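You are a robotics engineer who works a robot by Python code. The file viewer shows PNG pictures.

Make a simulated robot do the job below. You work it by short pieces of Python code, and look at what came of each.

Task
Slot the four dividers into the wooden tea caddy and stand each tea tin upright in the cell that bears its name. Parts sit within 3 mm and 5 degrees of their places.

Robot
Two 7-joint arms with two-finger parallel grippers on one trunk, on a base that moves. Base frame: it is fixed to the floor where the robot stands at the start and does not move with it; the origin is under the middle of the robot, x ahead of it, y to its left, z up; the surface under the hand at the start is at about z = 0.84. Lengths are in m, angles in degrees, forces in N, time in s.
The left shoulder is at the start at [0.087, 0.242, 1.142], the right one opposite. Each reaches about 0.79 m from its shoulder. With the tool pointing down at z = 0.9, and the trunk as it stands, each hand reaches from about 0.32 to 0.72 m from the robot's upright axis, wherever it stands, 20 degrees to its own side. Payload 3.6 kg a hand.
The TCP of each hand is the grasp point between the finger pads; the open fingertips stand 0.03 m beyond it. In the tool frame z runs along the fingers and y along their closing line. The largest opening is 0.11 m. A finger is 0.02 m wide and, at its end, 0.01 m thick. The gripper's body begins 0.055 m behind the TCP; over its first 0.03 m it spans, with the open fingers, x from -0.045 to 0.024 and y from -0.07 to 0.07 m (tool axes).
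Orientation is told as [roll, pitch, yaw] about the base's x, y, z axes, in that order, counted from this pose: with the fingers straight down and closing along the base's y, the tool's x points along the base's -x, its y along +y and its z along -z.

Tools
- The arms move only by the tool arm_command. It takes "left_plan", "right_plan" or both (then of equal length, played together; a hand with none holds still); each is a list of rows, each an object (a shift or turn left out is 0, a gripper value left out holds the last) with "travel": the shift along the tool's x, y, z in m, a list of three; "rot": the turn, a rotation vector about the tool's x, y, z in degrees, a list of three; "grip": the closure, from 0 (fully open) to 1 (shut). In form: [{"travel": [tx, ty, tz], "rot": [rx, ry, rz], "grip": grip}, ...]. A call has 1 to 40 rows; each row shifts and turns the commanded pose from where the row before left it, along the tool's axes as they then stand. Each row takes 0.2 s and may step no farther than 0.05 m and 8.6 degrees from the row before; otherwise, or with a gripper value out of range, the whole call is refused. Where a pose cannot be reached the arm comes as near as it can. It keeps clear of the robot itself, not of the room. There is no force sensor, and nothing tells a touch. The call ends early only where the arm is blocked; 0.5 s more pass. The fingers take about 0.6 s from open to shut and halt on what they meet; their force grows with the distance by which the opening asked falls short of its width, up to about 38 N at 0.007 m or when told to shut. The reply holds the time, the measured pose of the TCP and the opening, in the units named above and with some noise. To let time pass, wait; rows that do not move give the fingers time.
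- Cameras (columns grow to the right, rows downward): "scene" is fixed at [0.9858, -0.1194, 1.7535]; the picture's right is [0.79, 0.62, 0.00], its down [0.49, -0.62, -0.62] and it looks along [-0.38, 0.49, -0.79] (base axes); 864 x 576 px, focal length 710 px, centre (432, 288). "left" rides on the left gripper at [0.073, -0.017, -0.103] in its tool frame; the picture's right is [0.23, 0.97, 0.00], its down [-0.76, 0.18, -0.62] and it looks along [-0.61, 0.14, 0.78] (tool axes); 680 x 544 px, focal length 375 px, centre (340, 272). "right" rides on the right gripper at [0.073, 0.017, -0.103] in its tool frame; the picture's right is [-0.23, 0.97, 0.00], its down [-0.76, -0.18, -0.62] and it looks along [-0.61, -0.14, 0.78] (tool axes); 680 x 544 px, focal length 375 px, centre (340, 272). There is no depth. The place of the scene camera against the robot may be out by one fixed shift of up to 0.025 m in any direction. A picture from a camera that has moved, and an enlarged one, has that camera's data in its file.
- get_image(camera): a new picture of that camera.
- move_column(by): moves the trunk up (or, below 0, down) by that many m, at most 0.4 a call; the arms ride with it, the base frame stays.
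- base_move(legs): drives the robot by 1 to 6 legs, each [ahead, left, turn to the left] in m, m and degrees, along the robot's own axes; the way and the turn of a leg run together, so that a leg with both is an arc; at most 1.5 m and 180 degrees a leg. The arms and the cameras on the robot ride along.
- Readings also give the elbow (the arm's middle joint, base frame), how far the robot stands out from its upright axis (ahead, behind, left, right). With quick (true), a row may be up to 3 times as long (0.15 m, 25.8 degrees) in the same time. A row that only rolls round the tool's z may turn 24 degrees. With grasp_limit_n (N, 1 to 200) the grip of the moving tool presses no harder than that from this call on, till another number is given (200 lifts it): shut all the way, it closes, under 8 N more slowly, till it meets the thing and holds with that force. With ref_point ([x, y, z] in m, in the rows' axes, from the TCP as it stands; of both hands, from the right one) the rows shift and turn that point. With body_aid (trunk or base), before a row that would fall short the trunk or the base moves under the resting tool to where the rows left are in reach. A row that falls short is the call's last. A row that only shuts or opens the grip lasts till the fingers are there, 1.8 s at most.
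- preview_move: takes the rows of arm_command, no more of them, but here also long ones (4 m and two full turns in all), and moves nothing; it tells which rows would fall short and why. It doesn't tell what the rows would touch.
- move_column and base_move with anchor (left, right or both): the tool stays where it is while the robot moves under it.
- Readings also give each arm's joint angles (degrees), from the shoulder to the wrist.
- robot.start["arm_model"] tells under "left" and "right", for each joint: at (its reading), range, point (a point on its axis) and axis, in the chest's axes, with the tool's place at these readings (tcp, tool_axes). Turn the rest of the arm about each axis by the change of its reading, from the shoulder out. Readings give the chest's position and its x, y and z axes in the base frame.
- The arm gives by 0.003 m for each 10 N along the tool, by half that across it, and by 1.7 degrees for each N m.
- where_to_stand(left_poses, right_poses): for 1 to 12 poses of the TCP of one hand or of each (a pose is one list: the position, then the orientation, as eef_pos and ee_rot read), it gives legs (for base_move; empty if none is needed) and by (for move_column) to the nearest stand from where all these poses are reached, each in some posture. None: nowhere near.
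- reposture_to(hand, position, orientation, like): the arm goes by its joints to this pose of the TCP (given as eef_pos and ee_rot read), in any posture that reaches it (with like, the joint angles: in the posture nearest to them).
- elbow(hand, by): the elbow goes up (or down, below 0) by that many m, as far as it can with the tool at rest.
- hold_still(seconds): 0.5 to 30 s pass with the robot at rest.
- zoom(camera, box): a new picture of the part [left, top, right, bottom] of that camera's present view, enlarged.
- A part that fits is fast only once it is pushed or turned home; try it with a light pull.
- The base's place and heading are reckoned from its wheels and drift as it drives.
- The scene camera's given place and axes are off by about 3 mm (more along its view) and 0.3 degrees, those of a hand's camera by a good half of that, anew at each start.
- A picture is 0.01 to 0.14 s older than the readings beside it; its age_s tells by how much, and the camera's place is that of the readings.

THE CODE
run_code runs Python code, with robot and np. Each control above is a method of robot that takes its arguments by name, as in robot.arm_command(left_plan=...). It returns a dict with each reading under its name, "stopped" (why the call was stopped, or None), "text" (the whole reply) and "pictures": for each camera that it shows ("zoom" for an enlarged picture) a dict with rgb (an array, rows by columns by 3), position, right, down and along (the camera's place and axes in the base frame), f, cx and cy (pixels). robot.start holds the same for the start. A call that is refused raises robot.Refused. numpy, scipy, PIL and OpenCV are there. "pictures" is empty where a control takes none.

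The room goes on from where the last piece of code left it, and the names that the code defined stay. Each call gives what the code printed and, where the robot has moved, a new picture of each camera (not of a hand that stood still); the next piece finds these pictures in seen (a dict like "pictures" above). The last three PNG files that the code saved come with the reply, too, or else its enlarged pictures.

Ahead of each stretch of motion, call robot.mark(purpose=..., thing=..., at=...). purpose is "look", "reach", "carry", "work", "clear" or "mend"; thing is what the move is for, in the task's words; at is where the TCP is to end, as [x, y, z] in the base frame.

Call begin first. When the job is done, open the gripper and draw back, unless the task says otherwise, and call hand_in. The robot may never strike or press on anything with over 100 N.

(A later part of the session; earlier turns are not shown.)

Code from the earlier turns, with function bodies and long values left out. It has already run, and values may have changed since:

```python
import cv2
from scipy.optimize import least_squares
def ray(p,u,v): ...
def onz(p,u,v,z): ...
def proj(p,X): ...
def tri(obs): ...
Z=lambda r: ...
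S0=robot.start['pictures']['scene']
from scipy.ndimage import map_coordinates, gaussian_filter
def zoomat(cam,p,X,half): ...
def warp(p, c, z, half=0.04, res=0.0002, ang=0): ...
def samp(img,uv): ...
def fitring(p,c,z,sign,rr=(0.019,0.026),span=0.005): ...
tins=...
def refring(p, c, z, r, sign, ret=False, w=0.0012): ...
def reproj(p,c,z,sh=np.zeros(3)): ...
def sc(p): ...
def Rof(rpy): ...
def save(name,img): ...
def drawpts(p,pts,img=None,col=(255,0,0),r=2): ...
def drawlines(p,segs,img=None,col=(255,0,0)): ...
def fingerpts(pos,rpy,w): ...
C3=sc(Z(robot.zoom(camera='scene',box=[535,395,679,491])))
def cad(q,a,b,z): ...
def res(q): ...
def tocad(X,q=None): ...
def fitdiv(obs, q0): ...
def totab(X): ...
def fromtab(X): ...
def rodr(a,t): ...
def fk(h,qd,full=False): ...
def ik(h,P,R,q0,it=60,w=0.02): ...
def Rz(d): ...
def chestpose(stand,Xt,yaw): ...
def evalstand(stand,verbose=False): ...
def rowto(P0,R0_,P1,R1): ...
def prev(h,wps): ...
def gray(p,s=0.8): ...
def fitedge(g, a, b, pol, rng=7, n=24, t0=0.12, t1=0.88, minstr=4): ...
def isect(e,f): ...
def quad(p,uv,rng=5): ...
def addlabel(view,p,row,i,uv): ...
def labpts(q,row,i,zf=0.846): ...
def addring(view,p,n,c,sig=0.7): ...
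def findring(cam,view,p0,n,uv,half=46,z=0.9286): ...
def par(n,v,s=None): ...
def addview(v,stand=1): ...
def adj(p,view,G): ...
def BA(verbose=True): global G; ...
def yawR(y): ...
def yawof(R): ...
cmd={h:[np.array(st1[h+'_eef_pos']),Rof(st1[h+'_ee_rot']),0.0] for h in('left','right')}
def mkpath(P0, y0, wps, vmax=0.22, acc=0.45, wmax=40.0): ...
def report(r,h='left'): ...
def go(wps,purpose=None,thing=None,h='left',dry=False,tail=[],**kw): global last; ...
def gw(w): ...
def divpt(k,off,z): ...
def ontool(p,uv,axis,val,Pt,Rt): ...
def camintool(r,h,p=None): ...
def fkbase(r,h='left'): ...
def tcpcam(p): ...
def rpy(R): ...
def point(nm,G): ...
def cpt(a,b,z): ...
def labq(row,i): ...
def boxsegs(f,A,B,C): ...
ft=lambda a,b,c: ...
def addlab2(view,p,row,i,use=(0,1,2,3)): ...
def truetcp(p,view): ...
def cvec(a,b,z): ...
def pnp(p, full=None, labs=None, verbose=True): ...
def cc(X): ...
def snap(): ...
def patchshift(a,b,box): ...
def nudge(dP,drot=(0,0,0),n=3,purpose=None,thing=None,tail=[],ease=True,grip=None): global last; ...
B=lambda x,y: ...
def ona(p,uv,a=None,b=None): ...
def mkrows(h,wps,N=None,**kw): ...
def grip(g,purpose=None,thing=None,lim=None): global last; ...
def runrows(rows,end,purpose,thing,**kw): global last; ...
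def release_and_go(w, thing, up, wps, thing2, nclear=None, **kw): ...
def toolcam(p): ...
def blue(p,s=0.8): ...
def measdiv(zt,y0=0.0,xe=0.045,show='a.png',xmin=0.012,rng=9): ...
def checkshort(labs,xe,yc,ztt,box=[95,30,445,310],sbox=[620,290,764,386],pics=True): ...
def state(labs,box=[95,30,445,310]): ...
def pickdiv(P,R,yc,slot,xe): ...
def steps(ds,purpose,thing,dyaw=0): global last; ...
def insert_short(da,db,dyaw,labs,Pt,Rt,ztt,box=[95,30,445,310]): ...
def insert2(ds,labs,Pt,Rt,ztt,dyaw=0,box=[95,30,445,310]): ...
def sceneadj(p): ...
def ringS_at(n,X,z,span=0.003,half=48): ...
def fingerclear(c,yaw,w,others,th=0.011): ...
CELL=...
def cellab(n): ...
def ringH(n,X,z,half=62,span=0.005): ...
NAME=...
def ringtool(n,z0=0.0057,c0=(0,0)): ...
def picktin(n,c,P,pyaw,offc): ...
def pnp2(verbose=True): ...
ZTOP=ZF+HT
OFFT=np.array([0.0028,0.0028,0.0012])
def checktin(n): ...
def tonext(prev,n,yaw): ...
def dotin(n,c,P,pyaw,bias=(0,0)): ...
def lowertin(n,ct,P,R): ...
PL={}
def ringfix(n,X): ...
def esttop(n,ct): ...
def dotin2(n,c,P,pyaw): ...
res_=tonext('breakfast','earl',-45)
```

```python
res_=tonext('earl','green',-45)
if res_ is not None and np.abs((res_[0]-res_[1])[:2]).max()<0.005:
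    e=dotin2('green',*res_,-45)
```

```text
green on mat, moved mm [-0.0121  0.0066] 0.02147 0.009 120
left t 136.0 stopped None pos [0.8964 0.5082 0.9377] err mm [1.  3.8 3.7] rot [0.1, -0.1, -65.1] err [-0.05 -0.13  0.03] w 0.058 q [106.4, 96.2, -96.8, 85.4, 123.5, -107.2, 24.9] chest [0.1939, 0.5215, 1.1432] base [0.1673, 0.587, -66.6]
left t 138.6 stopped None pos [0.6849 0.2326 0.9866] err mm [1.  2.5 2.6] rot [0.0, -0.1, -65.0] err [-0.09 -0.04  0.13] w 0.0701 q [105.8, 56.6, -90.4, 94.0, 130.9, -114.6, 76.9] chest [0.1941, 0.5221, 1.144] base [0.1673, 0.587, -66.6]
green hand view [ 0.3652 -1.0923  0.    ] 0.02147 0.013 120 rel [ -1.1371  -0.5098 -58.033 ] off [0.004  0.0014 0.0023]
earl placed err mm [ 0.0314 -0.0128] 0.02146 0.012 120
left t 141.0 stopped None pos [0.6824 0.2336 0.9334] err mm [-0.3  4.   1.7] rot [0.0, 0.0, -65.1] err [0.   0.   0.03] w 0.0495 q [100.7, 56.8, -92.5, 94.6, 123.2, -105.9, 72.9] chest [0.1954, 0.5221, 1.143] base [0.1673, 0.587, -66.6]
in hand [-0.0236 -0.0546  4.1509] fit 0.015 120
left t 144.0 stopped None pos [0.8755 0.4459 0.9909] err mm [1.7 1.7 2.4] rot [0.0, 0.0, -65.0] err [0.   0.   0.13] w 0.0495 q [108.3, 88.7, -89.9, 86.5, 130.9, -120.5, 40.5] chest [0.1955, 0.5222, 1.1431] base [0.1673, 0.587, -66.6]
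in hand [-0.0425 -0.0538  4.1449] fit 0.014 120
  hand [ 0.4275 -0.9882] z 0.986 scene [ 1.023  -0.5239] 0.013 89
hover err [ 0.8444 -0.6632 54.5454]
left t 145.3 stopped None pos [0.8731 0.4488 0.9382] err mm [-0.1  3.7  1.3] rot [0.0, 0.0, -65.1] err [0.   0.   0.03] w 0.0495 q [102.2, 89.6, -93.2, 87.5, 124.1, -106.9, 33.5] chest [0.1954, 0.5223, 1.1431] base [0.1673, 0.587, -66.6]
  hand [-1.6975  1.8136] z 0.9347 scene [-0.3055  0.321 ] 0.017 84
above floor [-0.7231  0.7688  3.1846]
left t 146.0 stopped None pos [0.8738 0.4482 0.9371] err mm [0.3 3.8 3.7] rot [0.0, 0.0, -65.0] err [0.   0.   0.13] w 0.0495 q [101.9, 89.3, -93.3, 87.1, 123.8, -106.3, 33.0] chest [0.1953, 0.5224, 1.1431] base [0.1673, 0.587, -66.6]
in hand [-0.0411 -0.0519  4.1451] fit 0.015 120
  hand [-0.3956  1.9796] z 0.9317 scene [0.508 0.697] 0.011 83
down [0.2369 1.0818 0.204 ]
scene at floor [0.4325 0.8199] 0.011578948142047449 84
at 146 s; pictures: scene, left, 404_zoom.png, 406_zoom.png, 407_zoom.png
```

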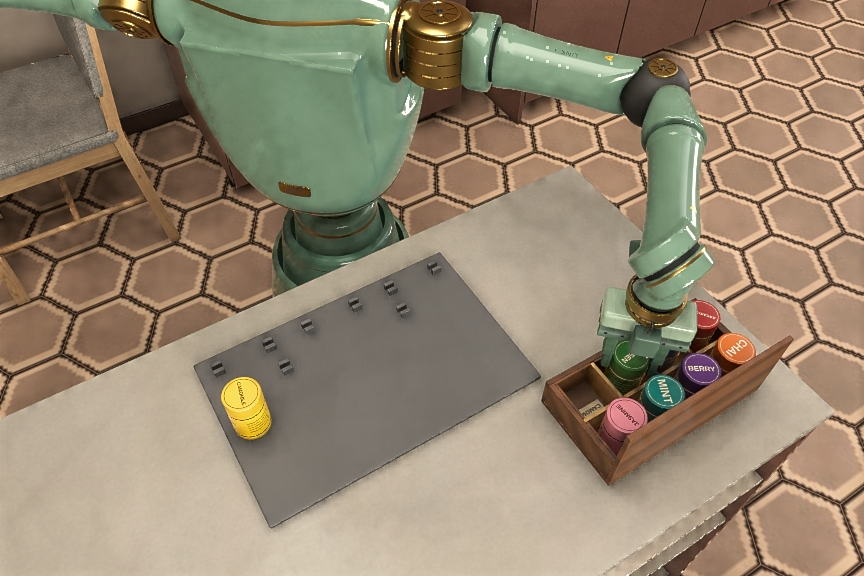

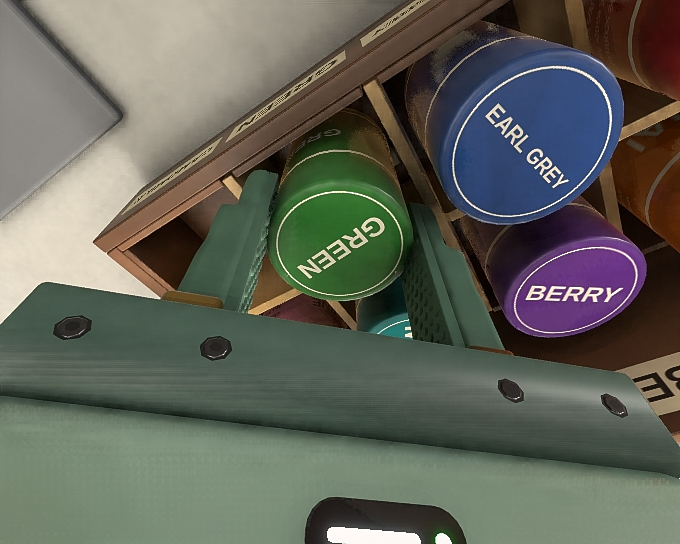

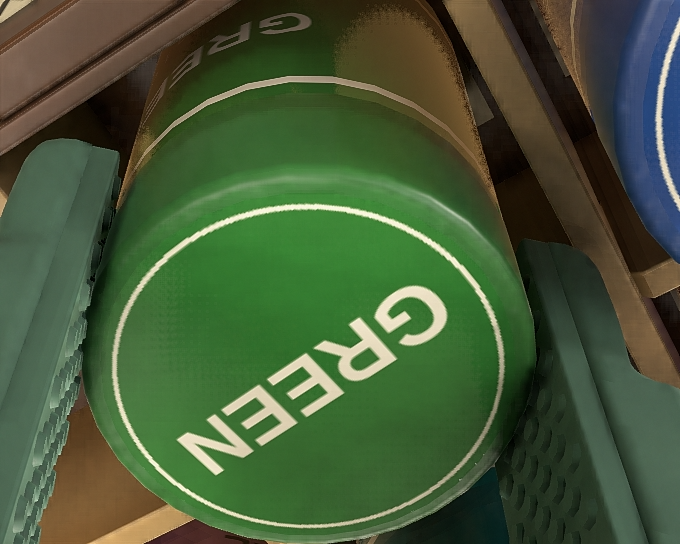

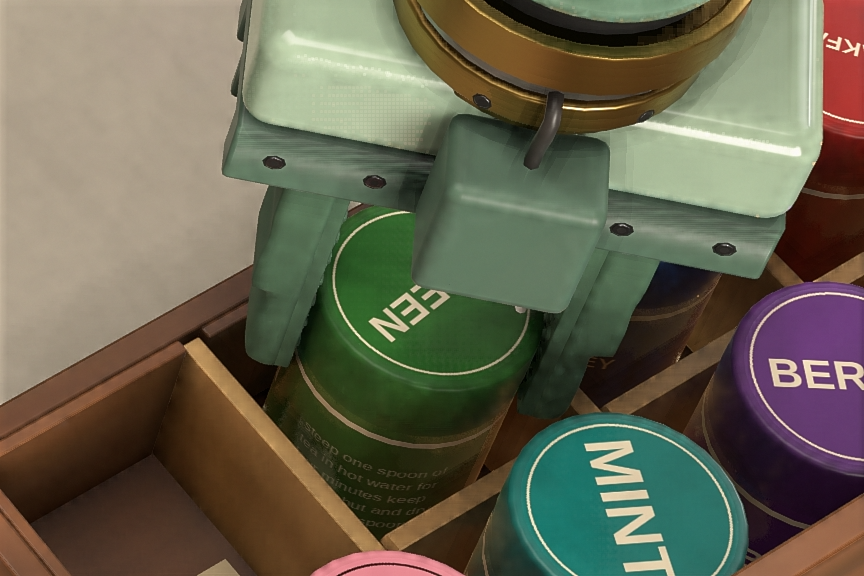

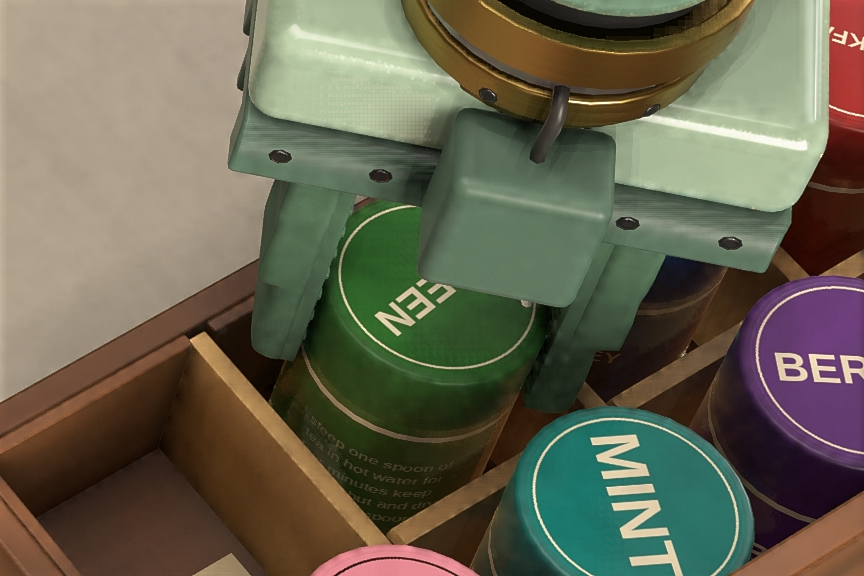

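```python
res_=tonext('green','camomile',-45)
if res_ is not None and np.abs((res_[0]-res_[1])[:2]).max()<0.005:
    e=dotin2('camomile',*res_,-45)
```

```text
camomile on mat, moved mm [-0.012   0.0063] 0.02147 0.01 120
left t 147.0 stopped None pos [0.8739 0.4478 0.9366] err mm [0.4 3.4 3.2] rot [0.0, 0.0, -65.0] err [0.   0.   0.13] w 0.0557 q [101.8, 89.2, -93.3, 87.0, 123.8, -106.2, 32.9] chest [0.1954, 0.5223, 1.1431] base [0.1673, 0.587, -66.6]
left t 150.4 stopped None pos [0.5095 0.0826 0.986 ] err mm [0.3 2.1 2. ] rot [0.1, -0.1, -65.1] err [-0.05 -0.13  0.03] w 0.0699 q [108.8, 19.1, -96.7, 69.7, 132.8, -107.9, 86.1] chest [0.1952, 0.5219, 1.143] base [0.1673, 0.587, -66.6]
camomile hand view [-0.6106  0.9269  0.    ] 0.02154 0.014 120 rel [  0.1212   0.5593 -56.8002] off [0.0018 0.0024 0.0011]
green placed err mm [0.5224 0.7706] 0.02146 0.01 120
left t 152.8 stopped None pos [0.511  0.083  0.9352] err mm [1.6 1.9 2.3] rot [0.1, 0.0, -65.1] err [ 0.04 -0.09  0.03] w 0.0498 q [103.3, 19.3, -97.0, 70.0, 126.2, -102.7, 83.9] chest [0.1952, 0.5221, 1.143] base [0.1673, 0.587, -66.6]
in hand [1.2937 0.0309 5.5282] fit 0.035 120
left t 156.6 stopped None pos [0.8545 0.3858 0.9917] err mm [2.7 3.9 1.9] rot [0.0, -0.1, -65.1] err [-0.09 -0.04  0.03] w 0.0498 q [109.7, 80.4, -92.6, 85.2, 130.9, -118.4, 46.2] chest [0.1955, 0.5222, 1.143] base [0.1673, 0.587, -66.6]
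in hand [1.2617 0.0221 5.5148] fit 0.032 120
  hand [1.3023 1.0756] z 0.9857 scene [2.0178 0.7973] 0.013 80
hover err [ 1.8032  0.8808 54.2079]
left t 157.8 stopped None pos [0.8511 0.3853 0.9401] err mm [1.3 3.6 1.5] rot [0.1, -0.1, -65.1] err [-0.05 -0.13  0.03] w 0.0498 q [102.9, 80.9, -93.9, 86.3, 124.3, -106.8, 40.8] chest [0.1955, 0.5222, 1.143] base [0.1673, 0.587, -66.6]
  hand [-0.9637  0.3094] z 0.9338 scene [-0.3404  0.1353] 0.01 73
above floor [-0.5274  0.1875  2.2834]
left t 158.4 stopped None pos [0.8527 0.3849 0.9378] err mm [2.5 3.4 2.2] rot [0.1, -0.1, -65.1] err [-0.05 -0.13  0.03] w 0.0498 q [102.6, 80.8, -93.9, 86.1, 124.1, -106.3, 40.5] chest [0.1954, 0.5222, 1.143] base [0.1673, 0.587, -66.6]
in hand [1.2455 0.0181 5.5225] fit 0.031 120
  hand [-0.7156 -0.4067] z 0.9317 scene [-0.0292 -0.1963] 0.015 73
down [-0.2351 -0.2595  0.2373]
scene at floor [-0.1169 -0.0745] 0.01438349819349316 73
at 158 s; pictures: scene, left, 430_zoom.png, 432_zoom.png, 433_zoom.png
```

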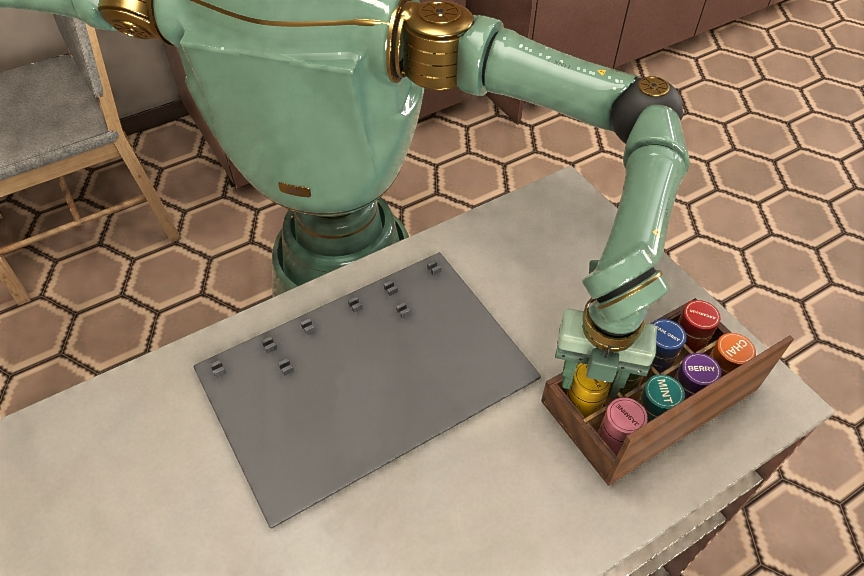

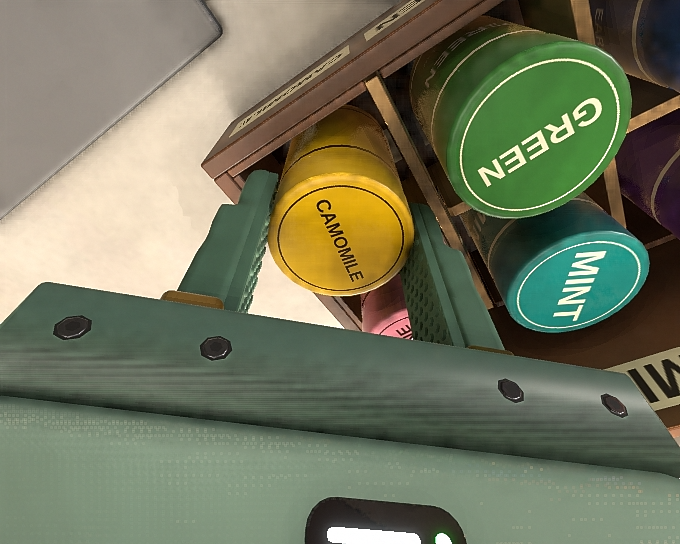

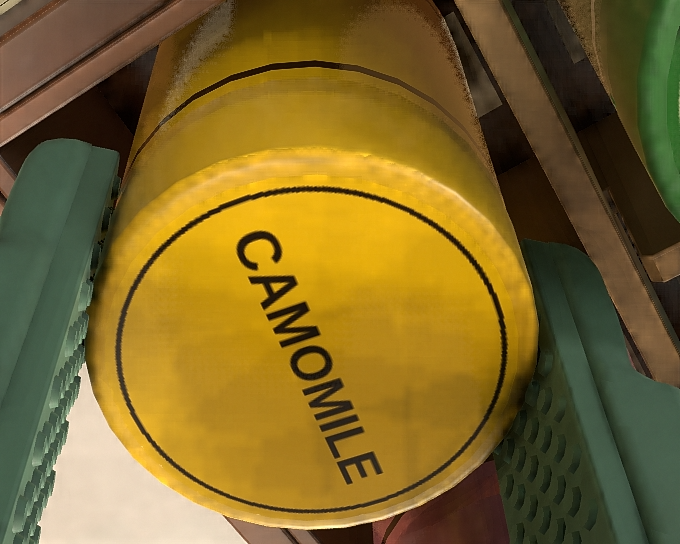

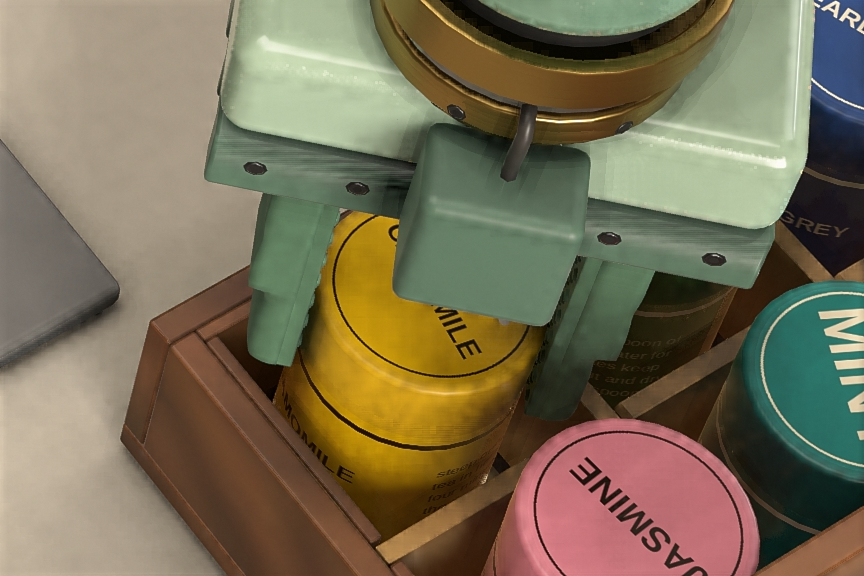

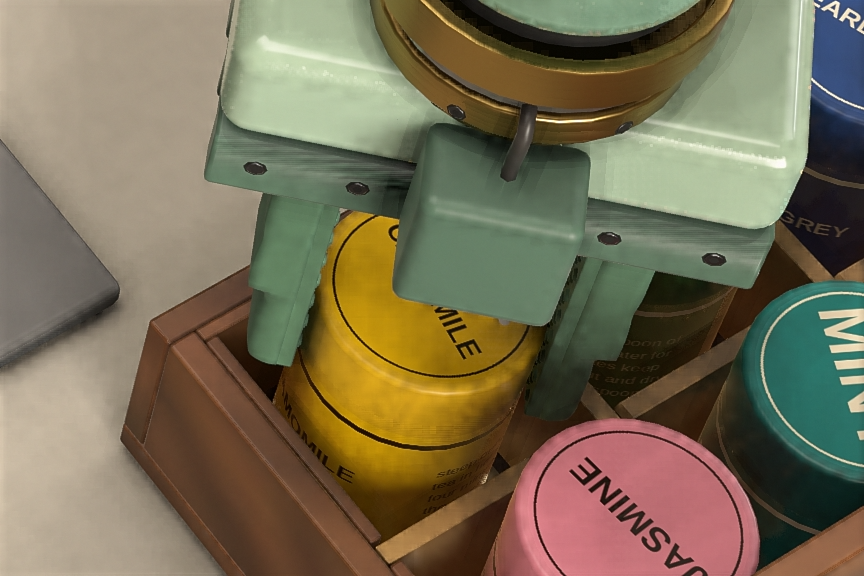

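```python
grip(gw(0.058),'clear','CAMOMILE tin')
Q=cmd['left'][0];X=cpt(-0.17,-0.04,1.09)
r=go([dict(p=[Q[0],Q[1],1.0],r=0.025,yaw=yawof(cmd['left'][1])),dict(p=X,yaw=G['cad'][2]-15,g=0.0)],'clear','tea caddy')
for n in CELL:
    c_,r_,e_,k,p=ringS_at(n,cpt(*cellab(n),0),ZTOP);print(n,np.round((cc(c_)[:2]-cellab(n))*1000,1),'ring r',round(r_,5),round(e_,3),k)
C3b=Z(robot.zoom(camera='scene',box=[535,395,679,491]))
a=C3['rgb'][380:570,250:520].astype(np.float32).mean(2);b=C3b['rgb'][380:570,250:520].astype(np.float32).mean(2)
print('caddy shift px',cv2.phaseCorrelate(a,b,cv2.createHanningWindow(a.shape[::-1],cv2.CV_32F)))
save('a.png',Z(robot.zoom(camera='scene',box=[525,290,810,490]))['rgb'])
save('b.png',Z(robot.zoom(camera='left',box=[150,90,550,410]))['rgb'])
```

```text
left t 158.9 stopped None pos [0.8521 0.384  0.9373] err mm [1.9 2.5 1.7] rot [0.1, 0.0, -65.1] err [ 0.04 -0.09  0.03] w 0.0577 q [102.5, 80.7, -94.0, 86.0, 124.0, -106.2, 40.5] chest [0.1954, 0.5222, 1.143] base [0.1673, 0.587, -66.6]
left t 161.3 stopped None pos [0.7457 0.4896 1.0906] err mm [0.7 2.3 0.6] rot [0.0, -0.2, -35.0] err [-0.11 -0.16  0.13] w 0.1095 q [87.5, 100.4, -50.8, 116.0, 163.2, -146.5, 109.6] chest [0.1947, 0.5228, 1.1449] base [0.1673, 0.587, -66.6]
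camomile [-0.1 -0.6] ring r 0.02147 0.011 120
green [0.5 0.8] ring r 0.02146 0.011 120
earl [ 0. -0.] ring r 0.02146 0.012 120
breakfast [0.3 0. ] ring r 0.02146 0.012 120
jasmine [1.1 0.6] ring r 0.02146 0.011 120
mint [ 0.  -0.2] ring r 0.02146 0.009 120
berry [-0.1 -0.1] ring r 0.02146 0.012 120
chai [ 0.7 -1. ] ring r 0.02146 0.011 120
caddy shift px ((0.05938094379203562, 0.1191849486055645), 0.8181521705639215)
at 161 s; pictures: scene, left, a.png, b.png
```

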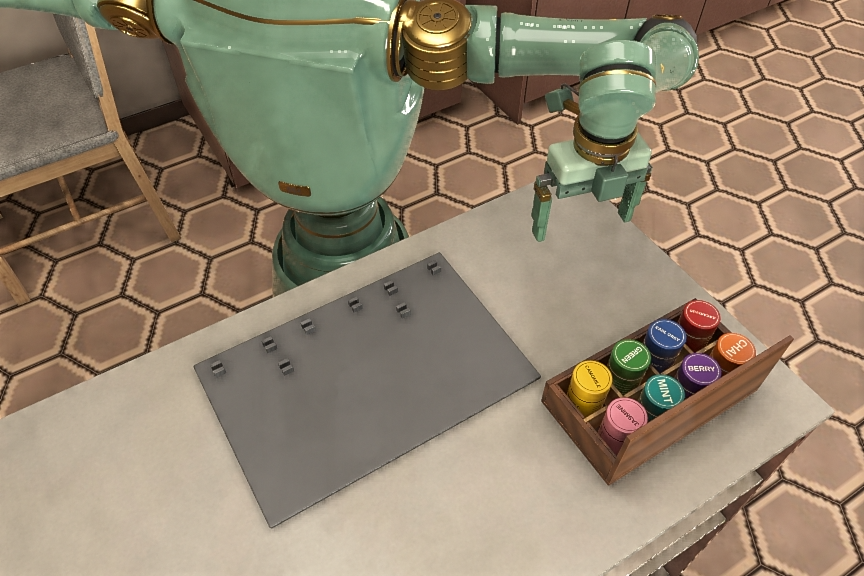

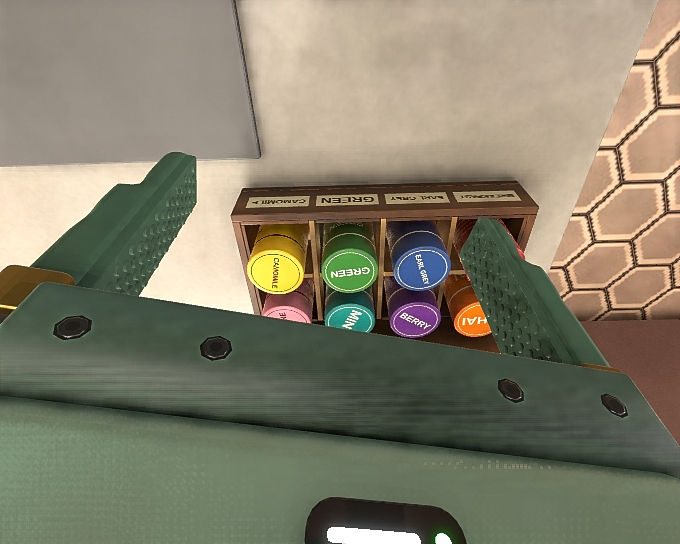

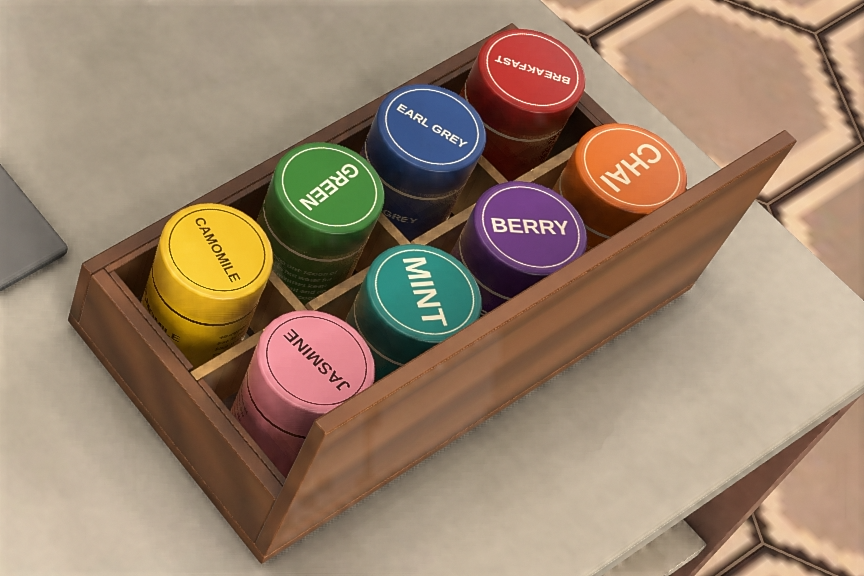

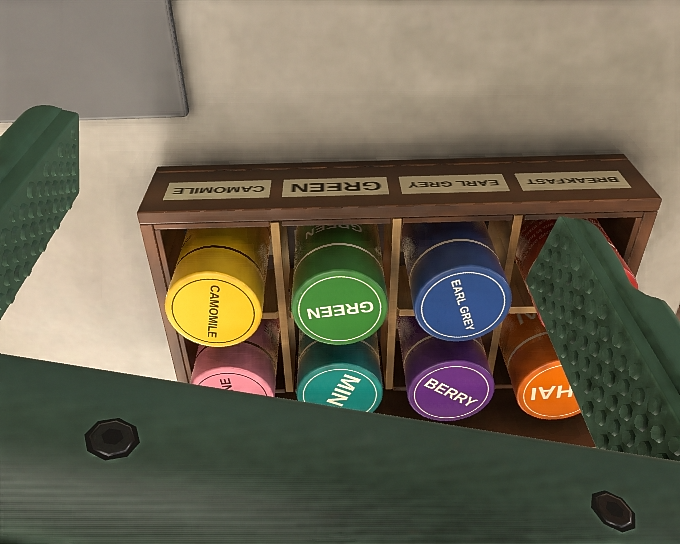

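Request:
hand_in()

```text
Handed in.
```

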